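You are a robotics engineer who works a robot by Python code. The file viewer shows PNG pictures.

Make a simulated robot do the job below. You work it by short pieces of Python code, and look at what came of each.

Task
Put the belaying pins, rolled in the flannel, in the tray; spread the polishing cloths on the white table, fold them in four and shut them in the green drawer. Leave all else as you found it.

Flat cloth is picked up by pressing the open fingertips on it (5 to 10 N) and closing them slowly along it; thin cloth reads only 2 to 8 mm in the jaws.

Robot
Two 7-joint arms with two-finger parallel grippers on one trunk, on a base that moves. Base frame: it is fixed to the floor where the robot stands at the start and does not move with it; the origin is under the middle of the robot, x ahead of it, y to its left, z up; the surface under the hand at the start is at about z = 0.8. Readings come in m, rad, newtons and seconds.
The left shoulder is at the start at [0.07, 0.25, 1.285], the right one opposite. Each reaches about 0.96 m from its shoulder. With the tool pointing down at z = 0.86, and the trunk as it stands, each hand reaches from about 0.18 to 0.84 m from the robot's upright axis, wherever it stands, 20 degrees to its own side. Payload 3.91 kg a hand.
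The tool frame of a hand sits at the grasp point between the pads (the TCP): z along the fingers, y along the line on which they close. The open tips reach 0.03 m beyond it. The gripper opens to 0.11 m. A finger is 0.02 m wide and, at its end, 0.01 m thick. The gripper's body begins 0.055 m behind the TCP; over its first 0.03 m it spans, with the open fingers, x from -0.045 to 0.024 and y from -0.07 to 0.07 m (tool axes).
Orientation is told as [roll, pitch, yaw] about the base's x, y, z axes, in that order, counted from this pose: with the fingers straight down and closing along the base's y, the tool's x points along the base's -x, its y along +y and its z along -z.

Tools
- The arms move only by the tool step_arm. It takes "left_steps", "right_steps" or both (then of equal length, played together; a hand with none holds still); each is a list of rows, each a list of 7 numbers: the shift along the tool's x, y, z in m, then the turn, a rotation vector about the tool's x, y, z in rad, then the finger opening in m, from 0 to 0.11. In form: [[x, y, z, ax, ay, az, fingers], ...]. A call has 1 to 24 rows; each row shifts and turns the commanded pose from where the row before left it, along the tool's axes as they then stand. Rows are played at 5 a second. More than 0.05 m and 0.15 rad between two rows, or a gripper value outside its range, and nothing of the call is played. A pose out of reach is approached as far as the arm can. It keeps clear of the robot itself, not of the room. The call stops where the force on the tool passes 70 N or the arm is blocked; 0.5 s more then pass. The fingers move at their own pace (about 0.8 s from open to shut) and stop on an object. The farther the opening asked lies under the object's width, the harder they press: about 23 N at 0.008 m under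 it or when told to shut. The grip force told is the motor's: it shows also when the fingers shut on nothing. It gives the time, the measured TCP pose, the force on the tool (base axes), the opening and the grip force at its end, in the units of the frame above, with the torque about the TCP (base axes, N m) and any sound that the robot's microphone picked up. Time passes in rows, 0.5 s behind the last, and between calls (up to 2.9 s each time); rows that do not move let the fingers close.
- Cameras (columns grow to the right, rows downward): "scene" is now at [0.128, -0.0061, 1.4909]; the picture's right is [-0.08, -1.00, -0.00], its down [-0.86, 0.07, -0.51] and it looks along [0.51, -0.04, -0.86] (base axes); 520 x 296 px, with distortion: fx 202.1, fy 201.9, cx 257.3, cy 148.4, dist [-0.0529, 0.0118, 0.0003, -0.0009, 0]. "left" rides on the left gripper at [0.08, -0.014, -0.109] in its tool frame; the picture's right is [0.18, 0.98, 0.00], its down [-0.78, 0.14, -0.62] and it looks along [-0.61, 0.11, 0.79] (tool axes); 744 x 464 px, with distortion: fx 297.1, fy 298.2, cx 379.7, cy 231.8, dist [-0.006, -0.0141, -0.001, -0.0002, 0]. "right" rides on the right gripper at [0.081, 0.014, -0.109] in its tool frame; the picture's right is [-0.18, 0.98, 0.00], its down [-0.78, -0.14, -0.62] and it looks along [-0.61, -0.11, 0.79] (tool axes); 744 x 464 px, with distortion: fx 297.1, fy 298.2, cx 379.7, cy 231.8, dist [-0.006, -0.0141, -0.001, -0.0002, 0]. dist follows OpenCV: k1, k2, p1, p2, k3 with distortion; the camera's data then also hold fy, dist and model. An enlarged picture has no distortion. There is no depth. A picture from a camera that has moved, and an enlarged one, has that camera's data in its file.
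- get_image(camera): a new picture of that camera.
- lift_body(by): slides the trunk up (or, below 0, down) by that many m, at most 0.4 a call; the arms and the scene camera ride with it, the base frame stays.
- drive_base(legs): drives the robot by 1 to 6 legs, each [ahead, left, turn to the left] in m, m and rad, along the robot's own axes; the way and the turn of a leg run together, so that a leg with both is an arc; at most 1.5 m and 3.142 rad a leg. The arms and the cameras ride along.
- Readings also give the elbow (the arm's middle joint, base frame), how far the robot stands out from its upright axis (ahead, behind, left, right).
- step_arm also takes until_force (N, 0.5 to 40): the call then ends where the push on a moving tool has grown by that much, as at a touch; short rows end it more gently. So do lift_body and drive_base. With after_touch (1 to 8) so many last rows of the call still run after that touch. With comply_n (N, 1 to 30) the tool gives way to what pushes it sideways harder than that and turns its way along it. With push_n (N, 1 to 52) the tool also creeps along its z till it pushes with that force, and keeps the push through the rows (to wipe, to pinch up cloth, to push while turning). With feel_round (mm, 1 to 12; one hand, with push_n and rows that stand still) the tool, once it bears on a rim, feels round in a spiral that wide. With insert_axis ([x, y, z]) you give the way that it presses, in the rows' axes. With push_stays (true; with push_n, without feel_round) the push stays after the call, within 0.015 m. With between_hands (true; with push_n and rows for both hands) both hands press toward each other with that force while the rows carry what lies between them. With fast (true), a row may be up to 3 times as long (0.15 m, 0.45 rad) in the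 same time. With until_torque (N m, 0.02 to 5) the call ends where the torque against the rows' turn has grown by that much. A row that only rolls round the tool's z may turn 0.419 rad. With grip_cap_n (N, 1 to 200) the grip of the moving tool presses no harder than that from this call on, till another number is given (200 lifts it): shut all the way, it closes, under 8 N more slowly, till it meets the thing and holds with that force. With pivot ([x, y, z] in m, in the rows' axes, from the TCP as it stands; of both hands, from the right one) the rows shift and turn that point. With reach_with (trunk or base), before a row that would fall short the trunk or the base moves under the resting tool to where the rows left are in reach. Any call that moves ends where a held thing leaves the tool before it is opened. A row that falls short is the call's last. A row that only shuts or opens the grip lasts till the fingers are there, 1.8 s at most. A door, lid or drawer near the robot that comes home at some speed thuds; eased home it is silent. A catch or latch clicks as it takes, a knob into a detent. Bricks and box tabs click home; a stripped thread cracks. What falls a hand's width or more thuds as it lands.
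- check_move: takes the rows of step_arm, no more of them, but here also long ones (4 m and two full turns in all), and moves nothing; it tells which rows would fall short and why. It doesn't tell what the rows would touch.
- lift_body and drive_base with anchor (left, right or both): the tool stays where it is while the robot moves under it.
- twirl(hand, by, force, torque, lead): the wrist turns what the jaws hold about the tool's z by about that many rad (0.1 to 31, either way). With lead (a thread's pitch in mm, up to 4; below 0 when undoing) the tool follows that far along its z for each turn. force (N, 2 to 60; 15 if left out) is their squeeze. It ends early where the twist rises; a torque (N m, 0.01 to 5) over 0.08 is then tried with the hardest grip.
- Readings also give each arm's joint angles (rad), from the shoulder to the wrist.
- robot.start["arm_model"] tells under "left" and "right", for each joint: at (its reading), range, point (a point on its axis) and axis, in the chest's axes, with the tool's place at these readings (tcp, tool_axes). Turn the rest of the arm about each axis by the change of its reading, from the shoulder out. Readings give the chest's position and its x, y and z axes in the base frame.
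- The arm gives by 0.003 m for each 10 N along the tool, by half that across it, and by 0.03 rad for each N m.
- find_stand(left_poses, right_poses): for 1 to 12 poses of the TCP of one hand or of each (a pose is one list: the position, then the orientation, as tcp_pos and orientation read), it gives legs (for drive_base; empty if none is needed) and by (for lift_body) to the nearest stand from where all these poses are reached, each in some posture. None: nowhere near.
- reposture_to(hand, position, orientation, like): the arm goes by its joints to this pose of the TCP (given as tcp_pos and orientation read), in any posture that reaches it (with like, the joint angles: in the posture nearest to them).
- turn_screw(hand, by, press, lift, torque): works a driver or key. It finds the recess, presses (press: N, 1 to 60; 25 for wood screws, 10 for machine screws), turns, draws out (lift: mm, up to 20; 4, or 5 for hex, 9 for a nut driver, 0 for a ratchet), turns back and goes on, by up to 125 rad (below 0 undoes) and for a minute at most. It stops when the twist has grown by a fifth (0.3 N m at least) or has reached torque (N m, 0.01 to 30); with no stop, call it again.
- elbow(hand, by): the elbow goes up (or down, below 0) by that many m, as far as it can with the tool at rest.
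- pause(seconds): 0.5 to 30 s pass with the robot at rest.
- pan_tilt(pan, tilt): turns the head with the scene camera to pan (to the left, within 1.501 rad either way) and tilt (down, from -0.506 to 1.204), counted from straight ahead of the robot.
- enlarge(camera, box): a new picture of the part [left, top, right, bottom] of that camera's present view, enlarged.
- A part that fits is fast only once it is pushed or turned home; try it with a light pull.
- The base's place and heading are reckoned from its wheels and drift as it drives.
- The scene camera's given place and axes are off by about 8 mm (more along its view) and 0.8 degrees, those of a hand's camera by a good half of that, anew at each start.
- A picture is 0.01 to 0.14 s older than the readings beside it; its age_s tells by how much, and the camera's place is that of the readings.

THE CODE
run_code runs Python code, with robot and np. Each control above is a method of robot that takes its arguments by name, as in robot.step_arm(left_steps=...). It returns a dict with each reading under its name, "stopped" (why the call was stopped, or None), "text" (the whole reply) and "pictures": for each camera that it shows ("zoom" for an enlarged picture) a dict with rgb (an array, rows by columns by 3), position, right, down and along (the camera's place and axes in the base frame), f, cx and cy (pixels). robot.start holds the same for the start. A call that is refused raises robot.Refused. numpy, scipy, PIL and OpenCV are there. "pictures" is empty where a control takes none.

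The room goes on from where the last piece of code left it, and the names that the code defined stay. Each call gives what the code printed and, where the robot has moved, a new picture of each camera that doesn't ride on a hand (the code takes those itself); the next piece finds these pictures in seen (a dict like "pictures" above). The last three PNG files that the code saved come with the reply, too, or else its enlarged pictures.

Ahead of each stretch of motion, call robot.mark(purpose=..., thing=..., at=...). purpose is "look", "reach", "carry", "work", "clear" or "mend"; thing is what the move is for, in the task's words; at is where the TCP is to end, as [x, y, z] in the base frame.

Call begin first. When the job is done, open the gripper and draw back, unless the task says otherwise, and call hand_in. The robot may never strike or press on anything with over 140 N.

Request:
begin()

```text
The code runs in /workdir/runs/start0.
clock: 0.0
left_tcp_pos: [0.4721, 0.1587, 0.8334]
left_orientation: [-0.002, 0.005, 0.002]
left_wrist_force: [0.0, 0.0, 0.0]
left_moment: [0.0, 0.0, 0.0]
left_width: 0.11
left_finger_force: 0.1
left_joint angles: [0.506, 0.574, -0.937, 1.887, 0.749, -1.707, 0.962]
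left_elbow: [0.2469, 0.454, 0.989]
right_tcp_pos: [0.5727, -0.2803, 0.9107]
right_orientation: [0.007, -0.002, 0.007]
right_wrist_force: [0.0, 0.0, 0.0]
right_moment: [0.0, 0.0, 0.0]
right_width: 0.11
right_finger_force: 0.0
right_joint angles: [0.634, 0.682, -0.714, 1.726, 0.911, -1.775, 0.653]
right_elbow: [0.2712, -0.492, 1.0371]
trunk travel left (down, up): [-0.72, 0.22]
robot x, y, heading: [0.0021, 0.0004, 0.001]
stands out: [0.63, 0.29, 0.54, 0.58]
chest position: [0.0042, -0.0004, 1.2845]
chest axes: [[1.0, 0.0, -0.0034], [0.0, 1.0, 0.0003], [0.0034, -0.0003, 1.0]]
head pan, tilt: [-0.077, 1.03]
at 0 s; pictures: scene
```

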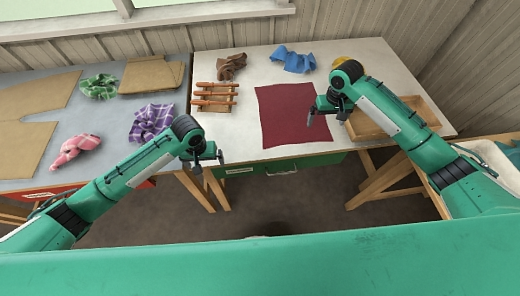

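```python
import numpy as np, json
from PIL import Image
print(robot.start.keys())
print({k:(v if k!='rgb' else v.shape) for k,v in robot.start['pictures']['scene'].items()})
def save(p,name,scale=1):
    im=Image.fromarray(p['rgb'])
    if scale!=1: im=im.resize((int(im.width*scale),int(im.height*scale)),Image.LANCZOS)
    im.save(name)
r=robot.enlarge(camera='scene',box=[170,20,470,190]); print(r['text']); save(r['pictures']['zoom'],'z1.png')
r=robot.get_image(camera='left'); L0=r['pictures']['left']; save(L0,'l.png')
r=robot.get_image(camera='right'); R0=r['pictures']['right']; save(R0,'r.png')
print(robot.start['arm_model'])
```

```text
dict_keys(['stopped', 'text', 'clock', 'left_tcp_pos', 'left_orientation', 'left_wrist_force', 'left_moment', 'left_width', 'left_finger_force', 'left_joint angles', 'left_elbow', 'right_tcp_pos', 'right_orientation', 'right_wrist_force', 'right_moment', 'right_width', 'right_finger_force', 'right_joint angles', 'right_elbow', 'trunk travel left (down, up)', 'robot x, y, heading', 'stands out', 'chest position', 'chest axes', 'head pan, tilt', 'pictures', 'arm_model'])
{'position': array([ 0.128 , -0.0061,  1.4909]), 'right': array([-7.69e-02, -9.97e-01, -1.00e-04]), 'down': array([-0.856 ,  0.0661, -0.5128]), 'along': array([ 0.5112, -0.0394, -0.8585]), 'f': 202.1, 'cx': 257.3, 'cy': 148.4, 'fy': 201.9, 'dist': array([-0.0529,  0.0118,  0.0003, -0.0009,  0.    ]), 'model': 'radial', 'age_s': 0.037, 'rgb': (296, 520, 3)}
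1.64 times; it has an f, cx and cy of its own
{'left': {'at': [0.50632, 0.57404, -0.93759, 1.88635, 0.7484, -1.70763, 0.96255], 'range': [[-1.15192, 2.96706], [-0.40143, 2.56563], [-2.56563, 2.56563], [0.03491, 2.51327], [-2.86234, 2.86234], [-2.00713, 2.00713], [-3.00197, 3.00197]], 'point': [[0.0657, 0.1748, 0.0005], [0.0657, 0.2504, 0.0005], [0.1148, 0.3156, -0.0875], [0.2442, 0.454, -0.2947], [0.3236, 0.364, -0.2927], [0.4662, 0.1597, -0.2578], [0.4663, 0.1595, -0.3128]], 'axis': [[0.0, -1.0, 0.0003], [0.8729, 0.0002, 0.4879], [-0.4097, -0.5428, 0.7332], [-0.5469, -0.4971, -0.6736], [-0.5669, 0.812, -0.1389], [-0.82, -0.5724, 0.0003], [-0.0012, 0.0022, 1.0]], 'slides': [False, False, False, False, False, False, False], 'tcp': [0.4665, 0.1592, -0.4478], 'tool_axes': [[-1.0, -0.0011, -0.0012], [-0.0011, 1.0, -0.0022], [0.0012, -0.0022, -1.0]]}, 'right': {'at': [0.63425, 0.68225, -0.71384, 1.72631, 0.91176, -1.77535, 0.6531], 'range': [[-1.15192, 2.96706], [-0.40143, 2.56563], [-2.56563, 2.56563], [0.03491, 2.51327], [-2.86234, 2.86234], [-2.00713, 2.00713], [-3.00197, 3.00197]], 'point': [[0.0657, -0.174, 0.0006], [0.0657, -0.2496, 0.0006], [0.1211, -0.3253, -0.0742], [0.2675, -0.4917, -0.2464], [0.3706, -0.4316, -0.2331], [0.5647, -0.2807, -0.1795], [0.5651, -0.2804, -0.2345]], 'axis': [[0.0, -1.0, 0.0003], [-0.8035, -0.0002, -0.5953], [0.462, -0.6308, -0.6234], [0.2424, -0.5864, 0.7729], [0.7713, 0.5998, 0.2131], [0.6137, -0.7895, 0.0008], [0.0086, 0.0057, -0.9999]], 'slides': [False, False, False, False, False, False, False], 'tcp': [0.5663, -0.2796, -0.3695], 'tool_axes': [[-0.9999, -0.0076, -0.0086], [-0.0077, 1.0, 0.0056], [0.0086, 0.0057, -0.9999]]}}
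at 0 s; pictures: z1.png, l.png, r.png
```

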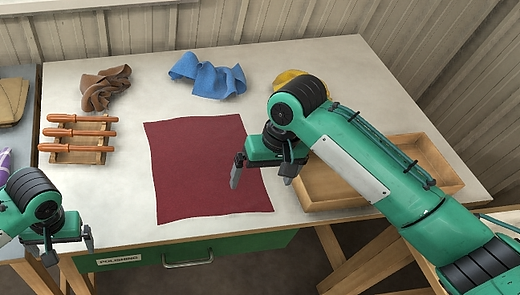

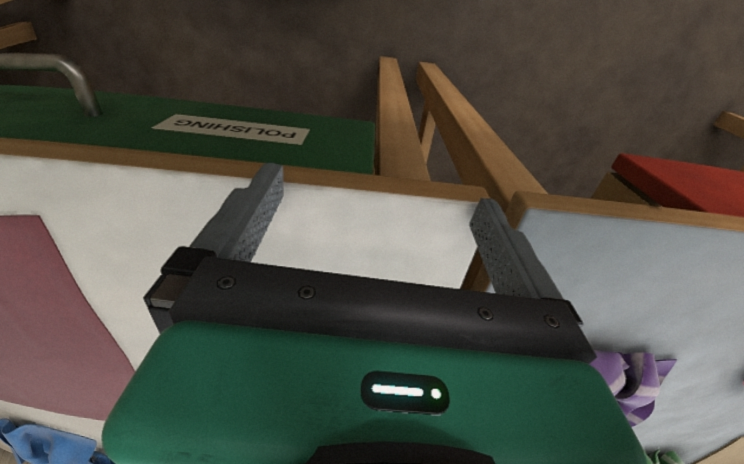

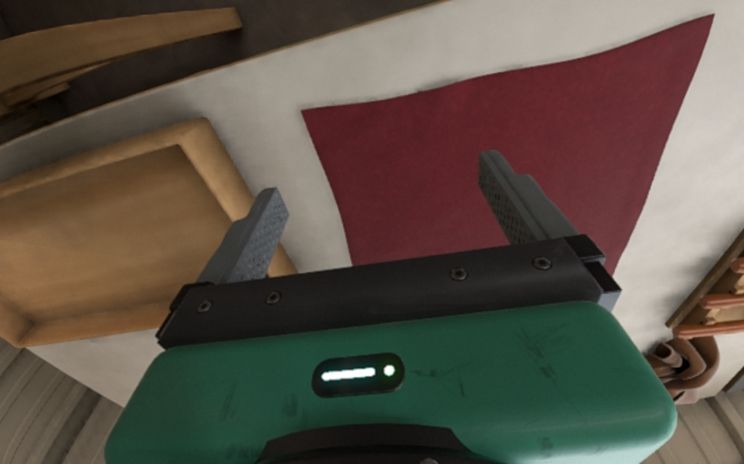

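```python
def zoom(box,name,cam='scene',scale=2):
    r=robot.enlarge(camera=cam,box=box); p=r['pictures']['zoom']; save(p,name,scale); return p
Z1=zoom([180,45,270,120],'z1.png')
Z2=zoom([260,35,370,100],'z2.png')
Z3=zoom([0,50,200,210],'z3.png')
print(Z1['rgb'].shape)
```

```text
(295, 520, 3)
at 0 s; pictures: z1.png, z2.png, z3.png
```

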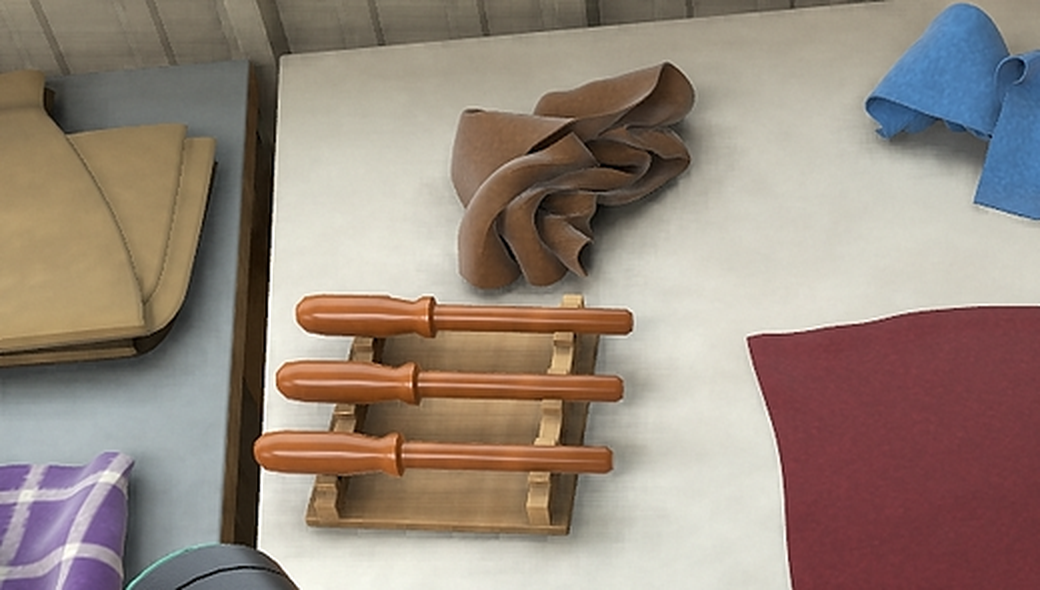

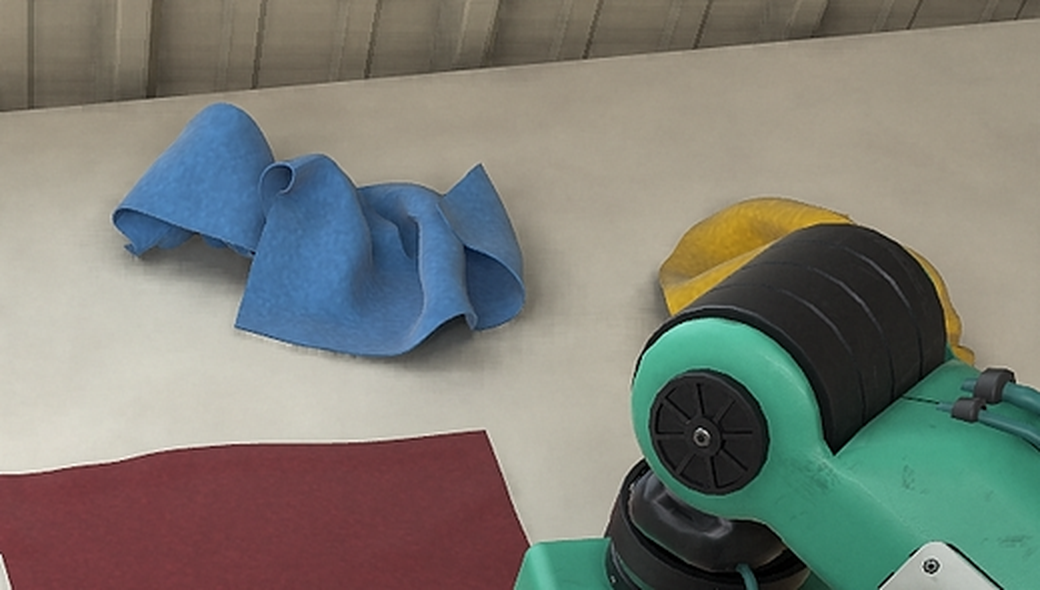

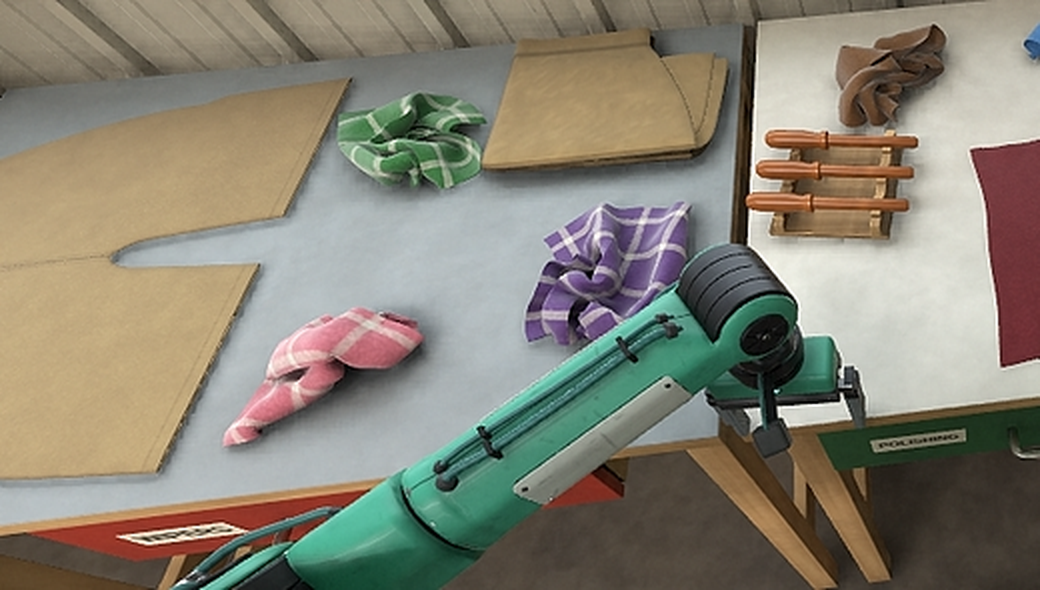

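```python
Z4=zoom([0,170,90,220],'z1.png')
Z5=zoom([200,130,370,200],'z2.png')
Z6=zoom([330,60,520,230],'z3.png')
```

```text
at 0 s; pictures: z1.png, z2.png, z3.png
```

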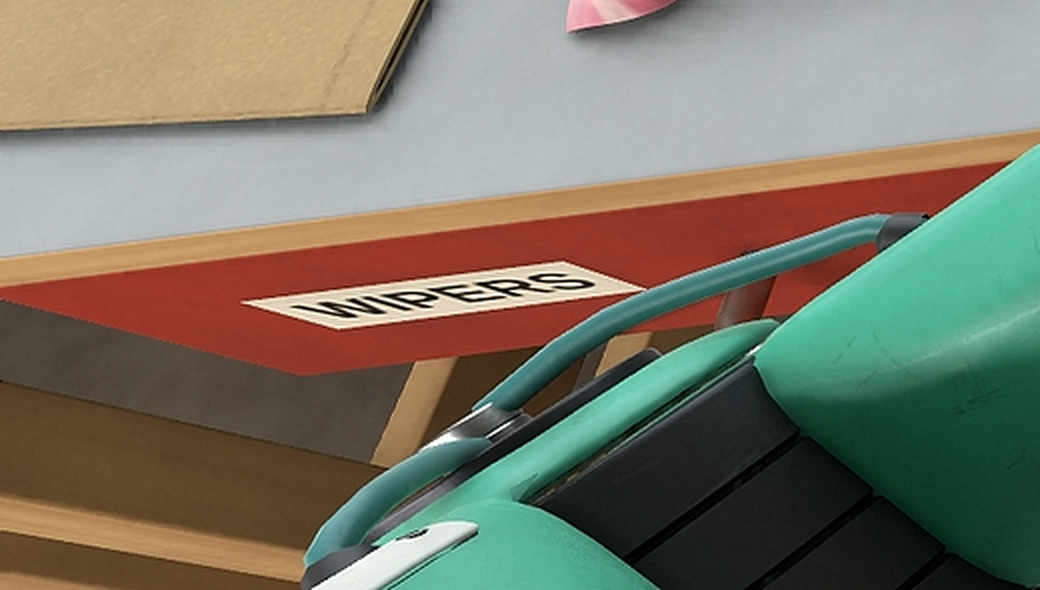

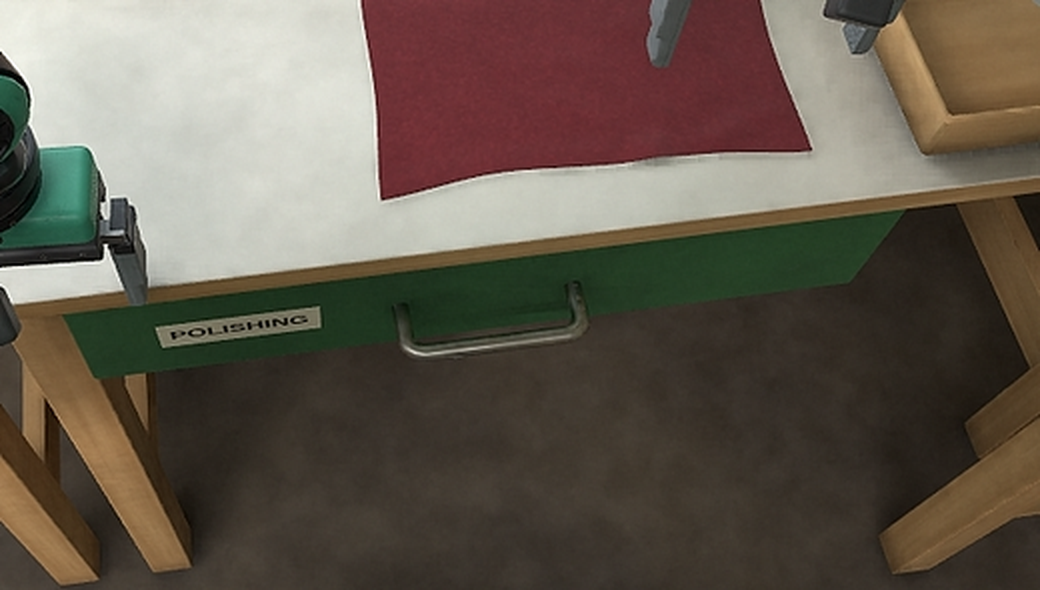

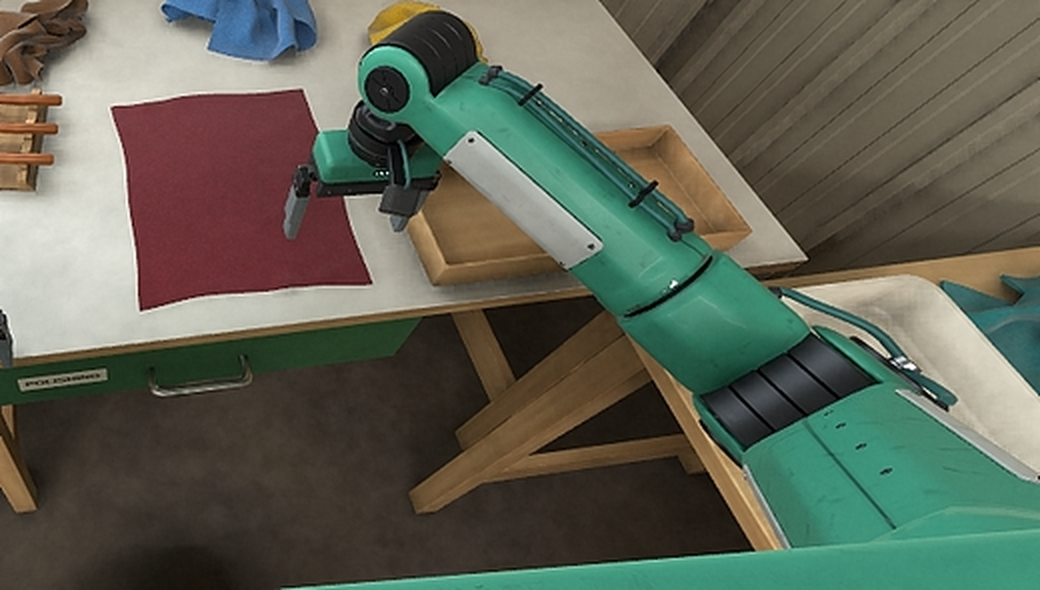

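```python
import cv2
from scipy.spatial.transform import Rotation as Rot
def ray(p,u,v):
    fx=p['f']; fy=p.get('fy',fx)
    if 'dist' in p and p['dist'] is not None:
        K=np.array([[fx,0,p['cx']],[0,fy,p['cy']],[0,0,1.]])
        xy=cv2.undistortPointsIter(np.array([[[u,v]]],float),K,np.array(p['dist'],float),None,None,(cv2.TERM_CRITERIA_COUNT|cv2.TERM_CRITERIA_EPS,100,1e-9))[0,0]
    else: xy=((u-p['cx'])/fx,(v-p['cy'])/fy)
    d=np.array(p['right'])*xy[0]+np.array(p['down'])*xy[1]+np.array(p['along'])
    return np.array(p['position'],float),d/np.linalg.norm(d)
def onz(p,u,v,z,s=1):
    if s!=1: u=(u+.5)/s-.5; v=(v+.5)/s-.5
    o,d=ray(p,u,v); return o+d*(z-o[2])/d[2]
def tri(*obs):
    A=np.zeros((3,3));b=np.zeros(3);rs=[]
    for ob in obs:
        p,u,v=ob[:3]
        if len(ob)>3: s=ob[3]; u=(u+.5)/s-.5; v=(v+.5)/s-.5
        o,d=ray(p,u,v); M=np.eye(3)-np.outer(d,d); A+=M;b+=M@o; rs.append((o,M))
    x=np.linalg.solve(A,b); return x,[round(float(np.linalg.norm(M@(x-o))),4) for o,M in rs]
def proj(p,X):
    X=np.atleast_2d(np.array(X,float))-np.array(p['position'])
    c=np.stack([X@np.array(p['right']),X@np.array(p['down']),X@np.array(p['along'])],1)
    x=c[:,0]/c[:,2];y=c[:,1]/c[:,2]
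    if 'dist' in p and p['dist'] is not None:
        k1,k2,p1,p2,k3=p['dist']; r2=x*x+y*y; f=1+k1*r2+k2*r2**2+k3*r2**3
        x,y=x*f+2*p1*x*y+p2*(r2+2*x*x), y*f+p1*(r2+2*y*y)+2*p2*x*y
    return np.stack([p['f']*x+p['cx'],p.get('fy',p['f'])*y+p['cy']],1)
np.set_printoptions(precision=4,suppress=True,linewidth=150)
S0=robot.start['pictures']['scene']
print({k:v for k,v in Z5.items() if k!='rgb'})
print('flannel near-left',tri((Z5,383,199,2),(R0,714,15)))
print('flannel near-right',tri((Z5,812,150,2),(R0,302,111)))
print('label',tri((Z5,157,327,2),(L0,310,128)), tri((Z5,162,348,2),(L0,305,144)))
print('label',tri((Z5,157,327,2),(L0,305,144)), tri((Z5,162,348,2),(L0,310,128)))
print('handle L base',tri((Z5,401,307,2),(L0,94,112)))
print('drawer BL',tri((Z5,95,378,2),(L0,375,121)))
```

```text
{'position': array([ 0.128 , -0.0061,  1.4909]), 'right': array([-0.0769, -0.997 , -0.0001]), 'down': array([-0.856 ,  0.0661, -0.5128]), 'along': array([ 0.5112, -0.0394, -0.8585]), 'f': 608.4, 'cx': 173.6, 'cy': 96.6, 'age_s': 0.037}
flannel near-left (array([ 0.529 , -0.0608,  0.8049]), [0.0015, 0.0015])
flannel near-right (array([ 0.5333, -0.3297,  0.8321]), [0.0081, 0.0081])
label (array([0.4875, 0.1017, 0.7088]), [0.0073, 0.0073]) (array([0.4933, 0.0986, 0.6931]), [0.0067, 0.0067])
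label (array([0.4952, 0.1002, 0.7073]), [0.0007, 0.0007]) (array([0.4897, 0.0998, 0.684 ]), [0.0004, 0.0004])
handle L base (array([ 0.5024, -0.0735,  0.6967]), [0.0007, 0.0007])
drawer BL (array([0.4871, 0.1555, 0.6428]), [0.0012, 0.0012])
at 0 s; pictures: none, as the robot has not moved
```

```python
robot.mark(purpose="look",thing="the polishing cloths and the room",at=[0.5727,-0.2803,0.9107])
r=robot.pan_tilt(pan=-1.2,tilt=0.75); print(r['text']); SA=r['pictures']['scene']; save(SA,'a.png',2)
```

```text
clock: 1.8
left_tcp_pos: [0.472, 0.1585, 0.8336]
left_orientation: [-0.002, 0.007, 0.001]
left_wrist_force: [0.0, -0.1, -0.1]
left_moment: [0.01, -0.01, 0.0]
left_width: 0.11
left_finger_force: 0.1
left_joint angles: [0.506, 0.572, -0.937, 1.887, 0.749, -1.709, 0.963]
left_elbow: [0.248, 0.4529, 0.9889]
right_tcp_pos: [0.5727, -0.2806, 0.9106]
right_orientation: [0.007, 0.0, 0.007]
right_wrist_force: [-0.2, 0.1, -0.1]
right_moment: [-0.01, -0.02, 0.0]
right_width: 0.11
right_finger_force: 0.0
right_joint angles: [0.634, 0.682, -0.714, 1.726, 0.913, -1.775, 0.653]
right_elbow: [0.2712, -0.492, 1.0371]
trunk travel left (down, up): [-0.72, 0.22]
robot x, y, heading: [0.0021, 0.0004, 0.001]
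stands out: [0.63, 0.29, 0.54, 0.58]
chest position: [0.0042, -0.0005, 1.2845]
chest axes: [[1.0, 0.0, -0.0034], [0.0, 1.0, 0.0004], [0.0034, -0.0004, 1.0]]
head pan, tilt: [-1.203, 0.75]
Traceback (most recent call last):
  File "code5", line 3, in <module>
    r=robot.pan_tilt(pan=-1.2,tilt=0.75); print(r['text']); SA=r['pictures']['scene']; save(SA,'a.png',2)
                                                               ~~~~~~~~~~~~~^^^^^^^^^
KeyError: 'scene'
at 2 s; pictures: scene
```

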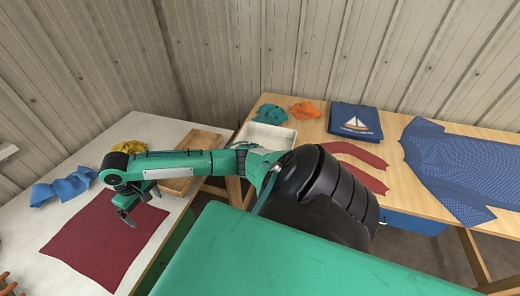

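```python
SA=seen['scene']; print({k:v for k,v in SA.items() if k!='rgb'})
ZA1=zoom([220,80,400,200],'z1.png')
ZA2=zoom([10,110,230,296],'z2.png')
ZA3=zoom([340,130,520,260],'z3.png')
```

```text
{'position': array([ 0.0878, -0.085 ,  1.514 ]), 'right': array([-0.9326, -0.3608,  0.003 ]), 'down': array([-0.2483,  0.6358, -0.7308]), 'along': array([ 0.2618, -0.6823, -0.6825]), 'f': 202.1, 'cx': 257.3, 'cy': 148.4, 'fy': 201.9, 'dist': array([-0.0529,  0.0118,  0.0003, -0.0009,  0.    ]), 'model': 'radial', 'age_s': 0.022}
at 2 s; pictures: z1.png, z2.png, z3.png
```

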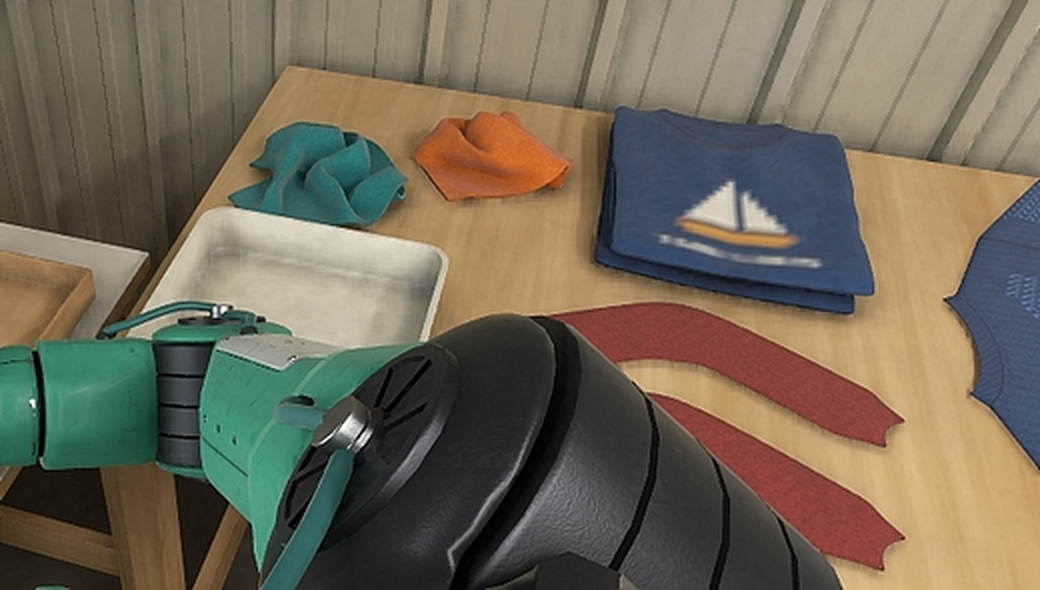

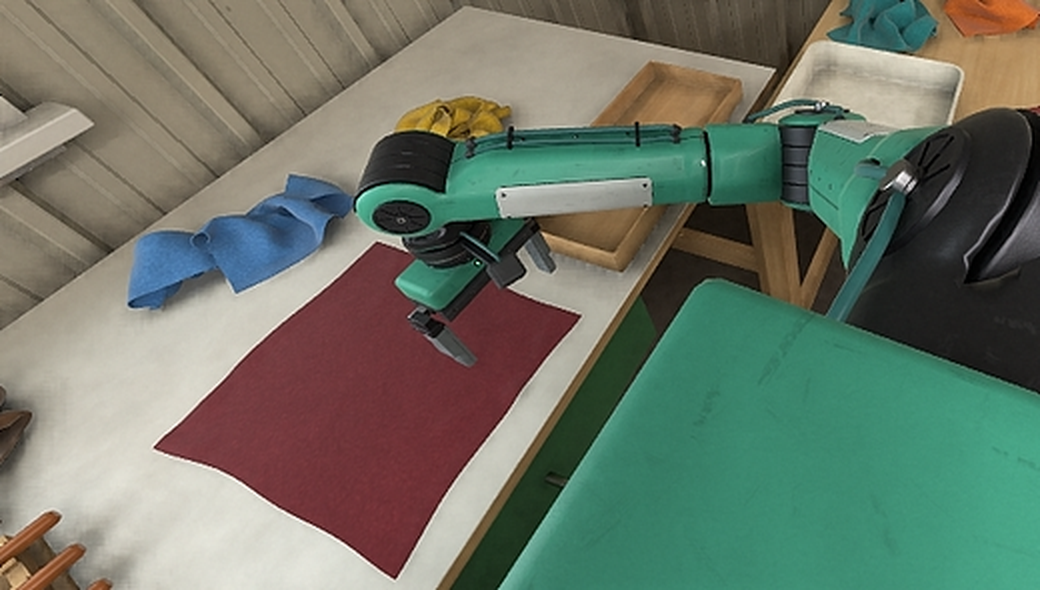

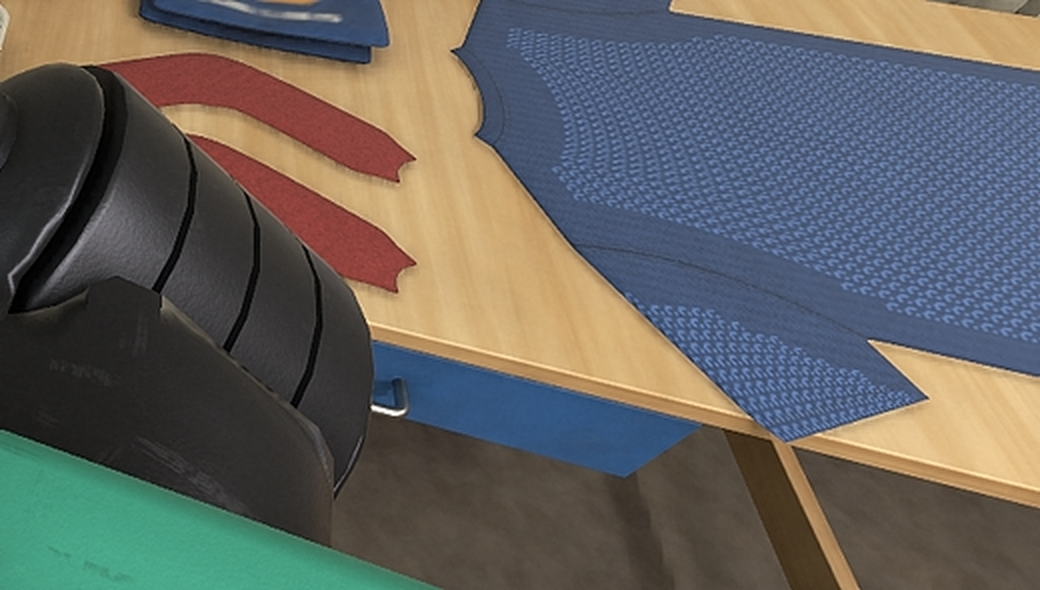

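```python
_=zoom([248,92,335,140],'z1.png')
_=zoom([25,150,112,215],'z2.png')
ZA4=zoom([95,115,245,200],'z3.png')
```

```text
at 2 s; pictures: z1.png, z2.png, z3.png
```

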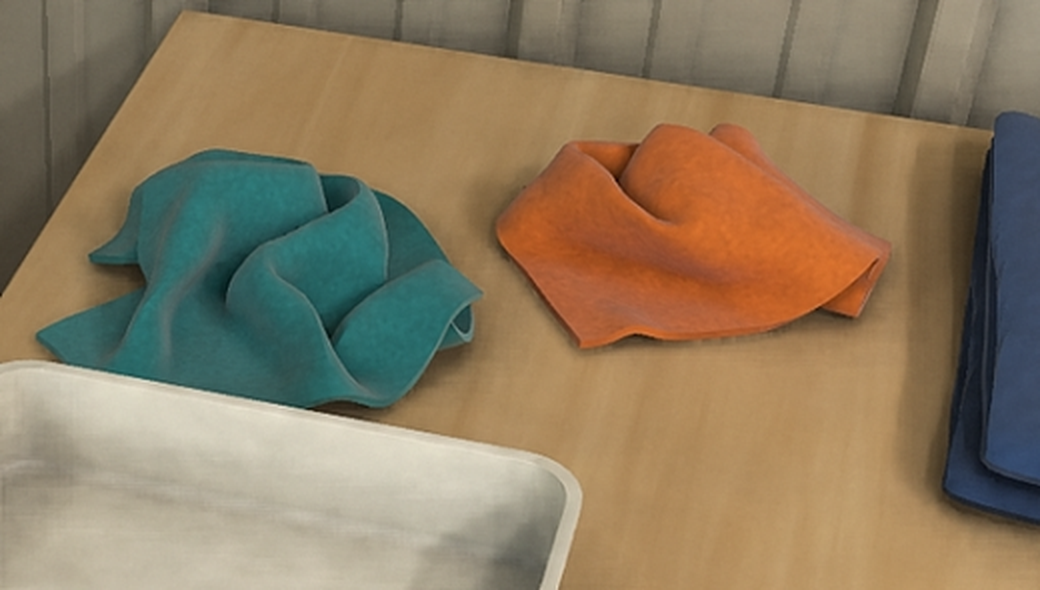

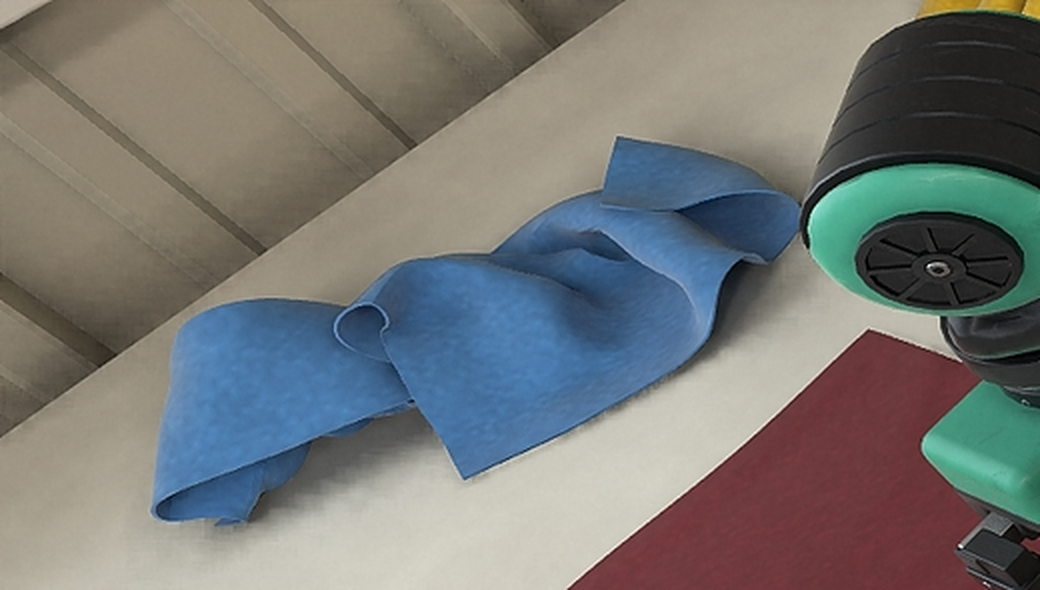

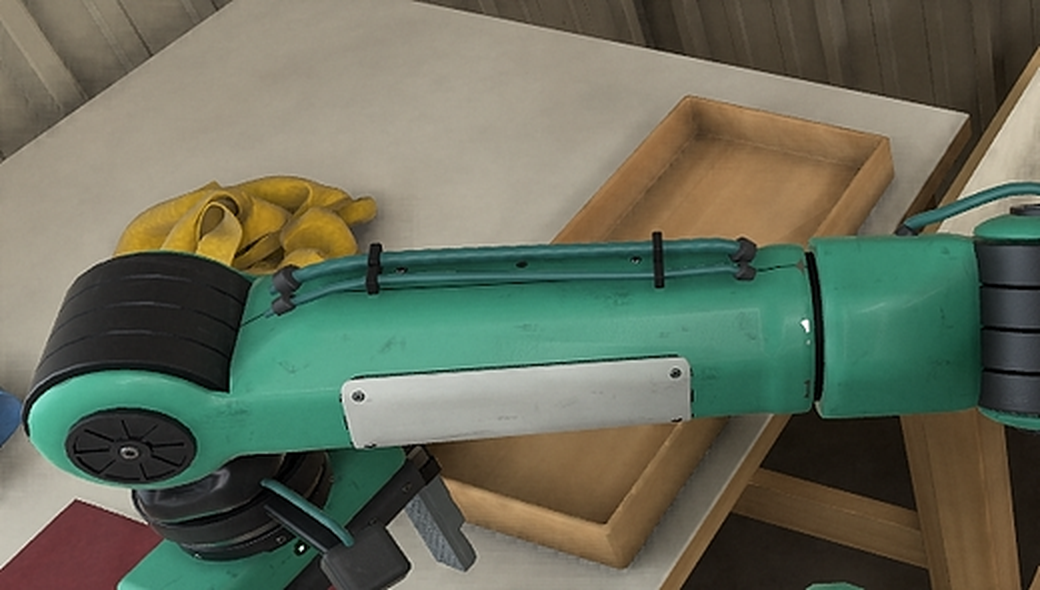

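```python
robot.mark(purpose="look",thing="the belaying pins and the flannel",at=[0.5727,-0.2803,0.9107])
r=robot.pan_tilt(pan=-0.15,tilt=0.9)
SB=robot.get_image(camera='scene')['pictures']['scene']
print({k:v for k,v in SB.items() if k!='rgb'})
ZB1=zoom([160,60,340,215],'z1.png')
ZB2=zoom([165,85,255,150],'z2.png')
ZB3=zoom([260,50,470,200],'z3.png')
```

```text
{'position': array([ 0.1362, -0.0127,  1.5009]), 'right': array([-0.1491, -0.9888,  0.0002]), 'down': array([-0.7761,  0.1169, -0.6197]), 'along': array([ 0.6128, -0.0925, -0.7848]), 'f': 202.1, 'cx': 257.3, 'cy': 148.4, 'fy': 201.9, 'dist': array([-0.0529,  0.0118,  0.0003, -0.0009,  0.    ]), 'model': 'radial', 'age_s': 0.024}
at 3 s; pictures: scene, z1.png, z2.png, z3.png
```

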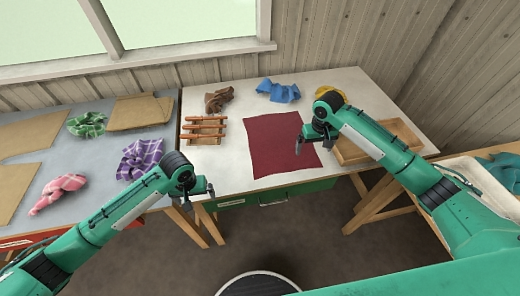

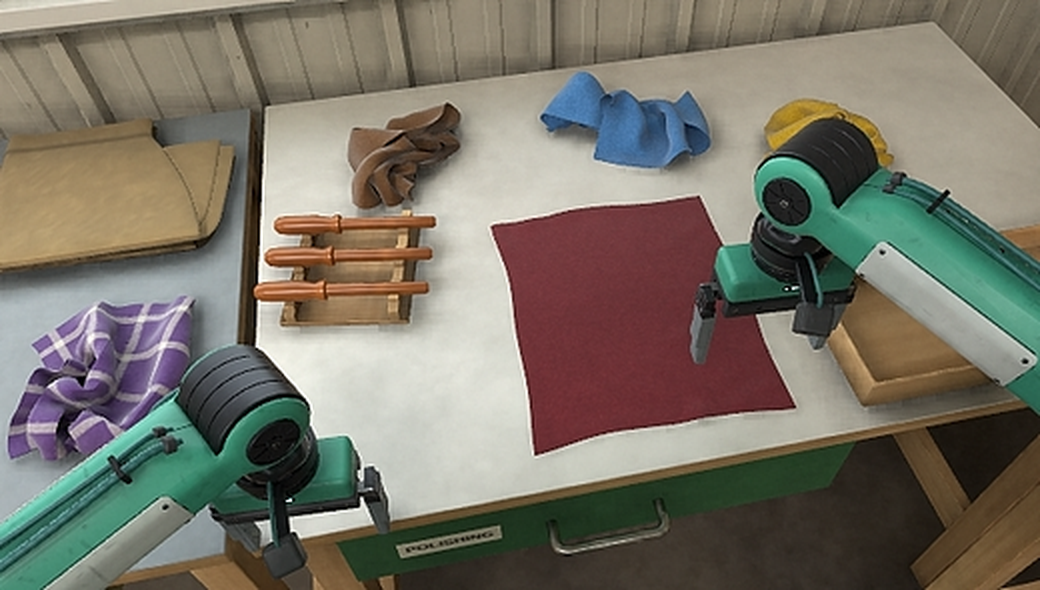

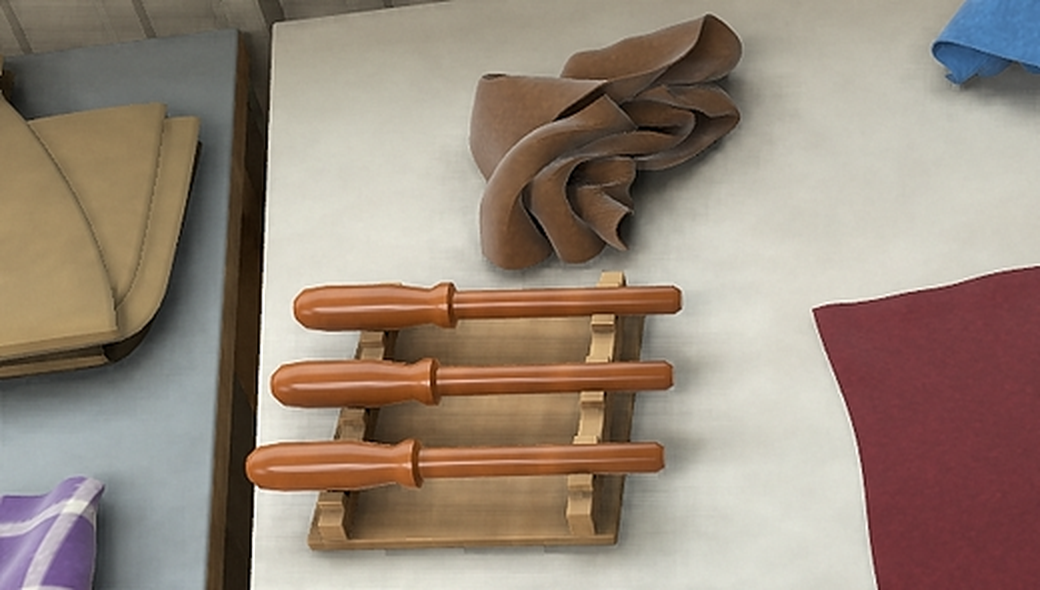

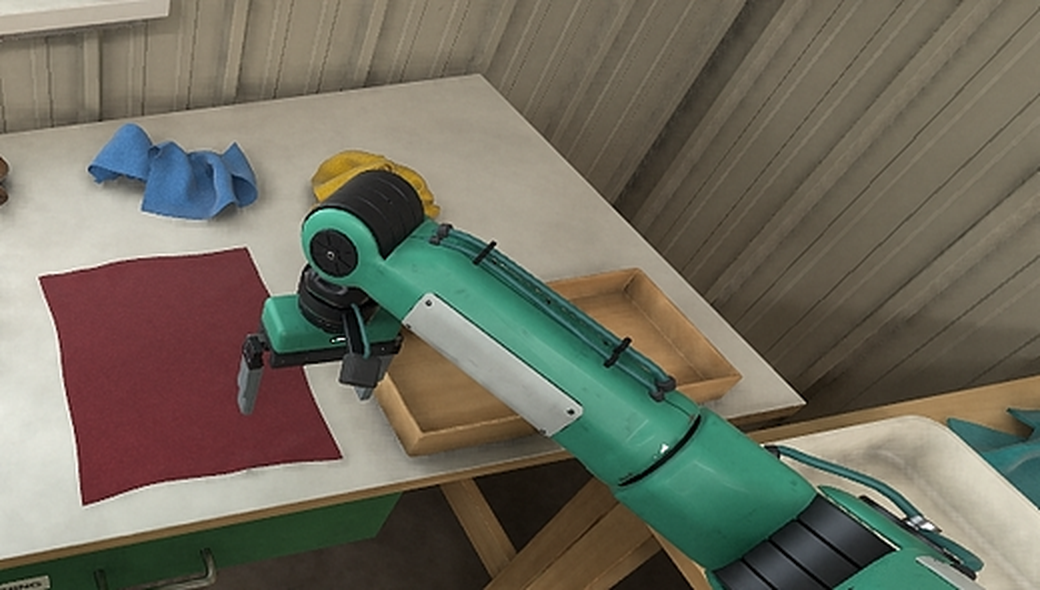

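```python
from PIL import ImageDraw
R0T=np.array([[-1,0,0],[0,1,0],[0,0,-1.]])
def Rof(o): return Rot.from_euler('xyz',o).as_matrix()@R0T
def oof(R): return Rot.from_matrix(R@R0T.T).as_euler('xyz')
ST=r
def pose(h,st=None):
    st=st or ST
    return np.array(st[h+'_tcp_pos']),Rof(st[h+'_orientation'])
def tipcorners(h,st=None):
    st=st or ST
    p,R=pose(h,st); w=st[h+'_width']/2
    return [p+R@np.array([x,s*(w+t),0.03]) for s in(-1,1) for x in(-.01,.01) for t in (0,.01)]
def overlay(p,pts,name,scale=2,col=(255,255,0)):
    im=Image.fromarray(p['rgb']); im=im.resize((im.width*scale,im.height*scale),Image.LANCZOS); d=ImageDraw.Draw(im)
    for u,v in proj(p,pts):
        u=(u+.5)*scale-.5; v=(v+.5)*scale-.5
        d.ellipse([u-2,v-2,u+2,v+2],fill=col)
    im.save(name)
pts=tipcorners('left')+tipcorners('right')
ZF1=zoom([280,130,350,170],'z1.png'); overlay(ZF1,pts,'z1.png')
ZF2=zoom([160,175,230,215],'z2.png'); overlay(ZF2,pts,'z2.png')
R0=robot.get_image(camera='right')['pictures']['right']; overlay(R0,tipcorners('right'),'r.png')
```

```text
at 3 s; pictures: z1.png, z2.png, r.png
```

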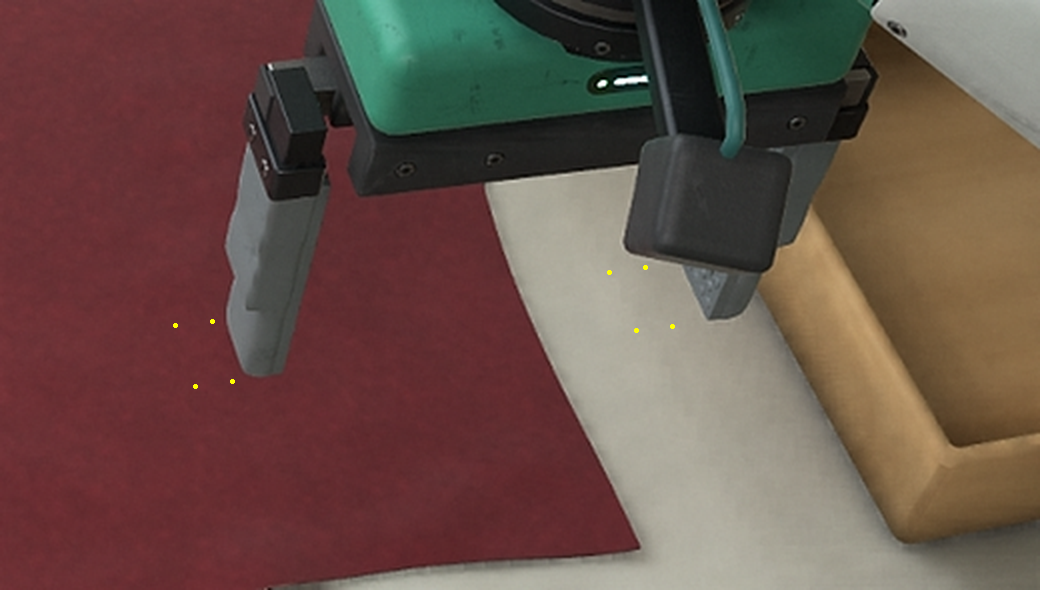

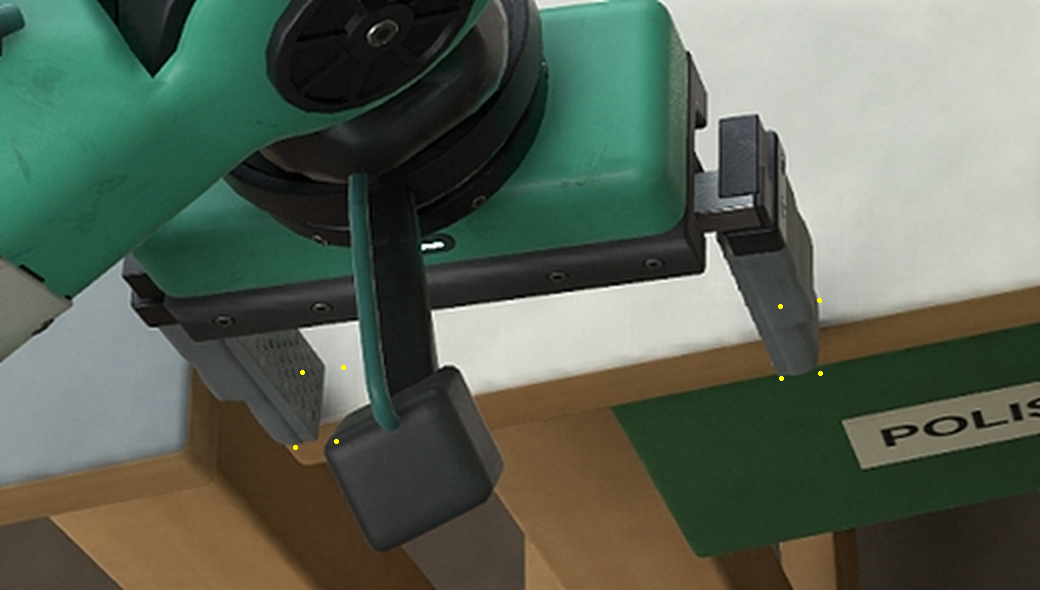

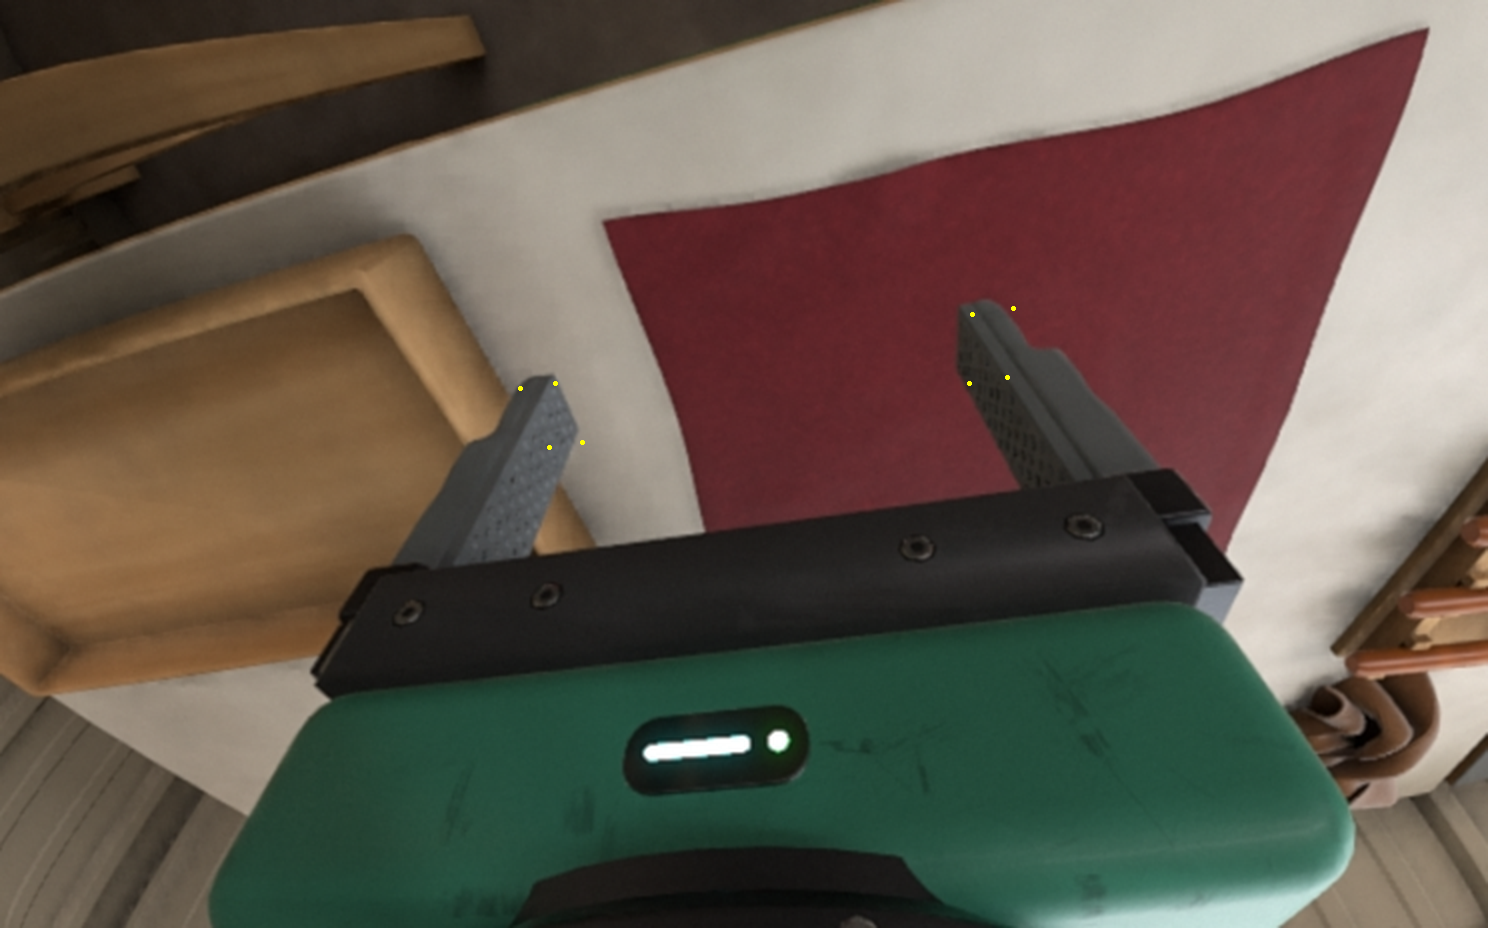

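```python
from scipy.optimize import least_squares
CAL={'scene':np.zeros(6),'left':np.zeros(6),'right':np.zeros(6)}
def corr(p,cam,c=None):
    c=CAL[cam] if c is None else c
    M=np.stack([p['right'],p['down'],p['along']],1).astype(float)
    M2=M@Rot.from_rotvec(c[3:]).as_matrix()
    q=dict(p); q['position']=np.array(p['position'])+M@c[:3]; q['right'],q['down'],q['along']=M2[:,0],M2[:,1],M2[:,2]
    return q
def tp(h,v,st=None):
    p,R=pose(h,st); return p+R@np.array(v)
OBS=[] # (pic,cam,u,v,scale,point name or xyz, sigma_m)
def ob(p,cam,u,v,s,X,sig=0.001): OBS.append((p,cam,(u+.5)/s-.5,(v+.5)/s-.5,X,sig))
ob(ZF1,'scene',260,377,2,tp('right',[.009,.06,.03]),.003); ob(ZF1,'scene',726,319,2,tp('right',[.009,-.06,.03]),.003)
ob(ZF2,'scene',799,375,2,tp('left',[.009,-.06,.03]),.003); ob(ZF2,'scene',300,442,2,tp('left',[.009,.06,.03]),.003)
ob(R0,'right',978,300,2,tp('right',[.01,.059,.03])); ob(R0,'right',538,377,2,tp('right',[.01,-.059,.03]))
ob(R0,'right',957,368,2,tp('right',[-.01,.055,.03])); ob(R0,'right',578,430,2,tp('right',[-.01,-.055,.03]))
st0=robot.start
ob(L0,'left',273,164,1,tp('left',[.01,-.059,.03],st0)); ob(L0,'left',487,199,1,tp('left',[.01,.059,.03],st0))
ob(L0,'left',284,191,1,tp('left',[-.01,-.055,.03],st0)); ob(L0,'left',470,224,1,tp('left',[-.01,.055,.03],st0))
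for nm,lst in {'fNL':[(ZB1,535,455),(ZA2,396,579),(Z5,383,199)],'fNR':[(ZF1,639,548),(ZA2,580,316),(Z5,812,150)],
  'fFL':[(ZB2,812,309),(ZA2,153,448),(Z1,748,336)],'fFR':[(ZB1,699,196),(ZA2,379,242),(Z2,485,431)],
  'trayNLt':[(ZF1,950,447),(ZA4,606,527),(Z5,946,116)],'labTL':[(ZF2,843,421),(Z5,157,327)],'labBL':[(ZF2,862,468),(Z5,162,348)],'drBL':[(ZF2,698,556),(Z5,95,378)],
  'tabFR':[(ZB3,480,74),(ZA2,468,6)],'tabNR':[(ZB3,805,403),(ZA4,969,113)],'pin3tip':[(ZB2,683,299),(Z1,633,321)]}.items():
    for p,u,v in lst: ob(p,'scene',u,v,2,nm,.0015)
ob(R0,'right',1428,29,2,'fNL',.002); ob(R0,'right',604,220,2,'fNR',.002); ob(R0,'right',360,288,2,'trayNLt',.002); ob(R0,'right',1347,665,2,'pin3tip',.004)
ob(L0,'left',305,144,1,'labTL',.002);ob(L0,'left',310,128,1,'labBL',.002);ob(L0,'left',375,121,1,'drBL',.002); ob(L0,'left',40,215,1,'fNL',.002)
ONTAB={'fNL':.002,'fNR':.002,'fFL':.002,'fFR':.002,'tabFR':0,'tabNR':0}
ZPRIOR=[0.8,0.05]
def BA(verbose=True):
    global ZT,PTS
    names=sorted({o[4] for o in OBS if isinstance(o[4],str)})
    x0=np.concatenate([CAL['scene'],CAL['left'],CAL['right'],[0.79]]+[onz(*[ (o[0],o[2],o[3]) for o in OBS if isinstance(o[4],str) and o[4]==n][0],0.78) for n in names])
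    def res(x):
        C={'scene':x[:6],'left':x[6:12],'right':x[12:18]}; P={n:x[19+3*i:22+3*i] for i,n in enumerate(names)}
        out=[]
        for p,cam,u,v,X,sig in OBS:
            q=corr(p,cam,C[cam]); X=P[X] if isinstance(X,str) else X
            dist=np.linalg.norm(X-q['position'])
            out+=list((proj(q,X)[0]-[u,v])/q['f']*dist/sig)
        out+=list(C['scene']/[.006,.006,.014,.01,.01,.01])
        for h in('left','right'): out+=list(C[h]/[.003,.003,.006,.006,.006,.006])
        out+=[(P[n][2]-x[18]-dz)/.0015 for n,dz in ONTAB.items() if n in P]
        out+=[(x[18]-ZPRIOR[0])/ZPRIOR[1]]
        return np.array(out)
    s=least_squares(res,x0,x_scale=0.01,loss='soft_l1',f_scale=2); x=s.x
    CAL['scene'],CAL['left'],CAL['right']=x[:6],x[6:12],x[12:18]; ZT=x[18]
    PTS={n:x[19+3*i:22+3*i] for i,n in enumerate(names)}
    if verbose:
        print(CAL,'ZT',ZT); 
        for n in names: print(n,PTS[n])
        print(np.round(res(x)[:2*len(OBS)].reshape(-1,2),1).tolist())
BA()
```

```text
{'scene': array([ 0.0045,  0.0002,  0.0199, -0.0057, -0.0155, -0.0019]), 'left': array([-0.0011, -0.0015, -0.007 ,  0.0013,  0.0003, -0.0058]), 'right': array([ 0.0018,  0.0032, -0.0028, -0.002 , -0.0001, -0.0004])} ZT 0.7964403216006943
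drBL [0.4705 0.1527 0.6782]
fFL [ 0.8751 -0.037   0.7986]
fFR [ 0.8888 -0.321   0.7982]
fNL [ 0.5298 -0.0516  0.7986]
fNR [ 0.5466 -0.3343  0.7988]
labBL [0.4756 0.1014 0.7108]
labTL [0.48   0.1021 0.7341]
pin3tip [0.8602 0.0305 0.8284]
tabFR [ 1.2583 -0.83    0.7961]
tabNR [ 0.5438 -0.8767  0.7963]
trayNLt [ 0.5465 -0.4129  0.8287]
[[-0.2, -0.8], [-1.2, -0.6], [1.2, -0.3], [1.7, -0.3], [-0.1, 0.3], [0.3, -1.0], [0.7, 1.2], [0.3, 0.1], [0.6, -1.6], [0.7, -1.0], [-0.9, 2.5], [-0.9, 0.2], [0.2, 0.1], [0.1, -0.1], [-0.3, 0.1], [-0.9, -0.6], [1.3, 0.3], [-0.6, -0.4], [-0.0, -0.6], [0.3, 0.0], [-0.6, 0.1], [0.5, 0.6], [-0.9, -0.2], [0.3, 0.3], [-1.0, 0.3], [-0.0, 0.0], [0.9, -0.1], [0.2, -0.3], [-0.2, 0.3], [-0.2, -0.0], [0.2, -0.1], [-0.1, -0.3], [0.3, 0.0], [1.4, 0.7], [-1.5, 0.1], [0.4, -0.3], [-0.2, 0.8], [-0.3, -0.1], [0.3, 0.3], [-0.3, -0.6], [-1.3, 0.1], [-0.1, 0.2], [-0.1, 0.3], [-0.0, 0.0], [0.1, -0.2], [0.3, -0.3], [0.1, 0.8]]
at 3 s; pictures: none, as the robot has not moved
```

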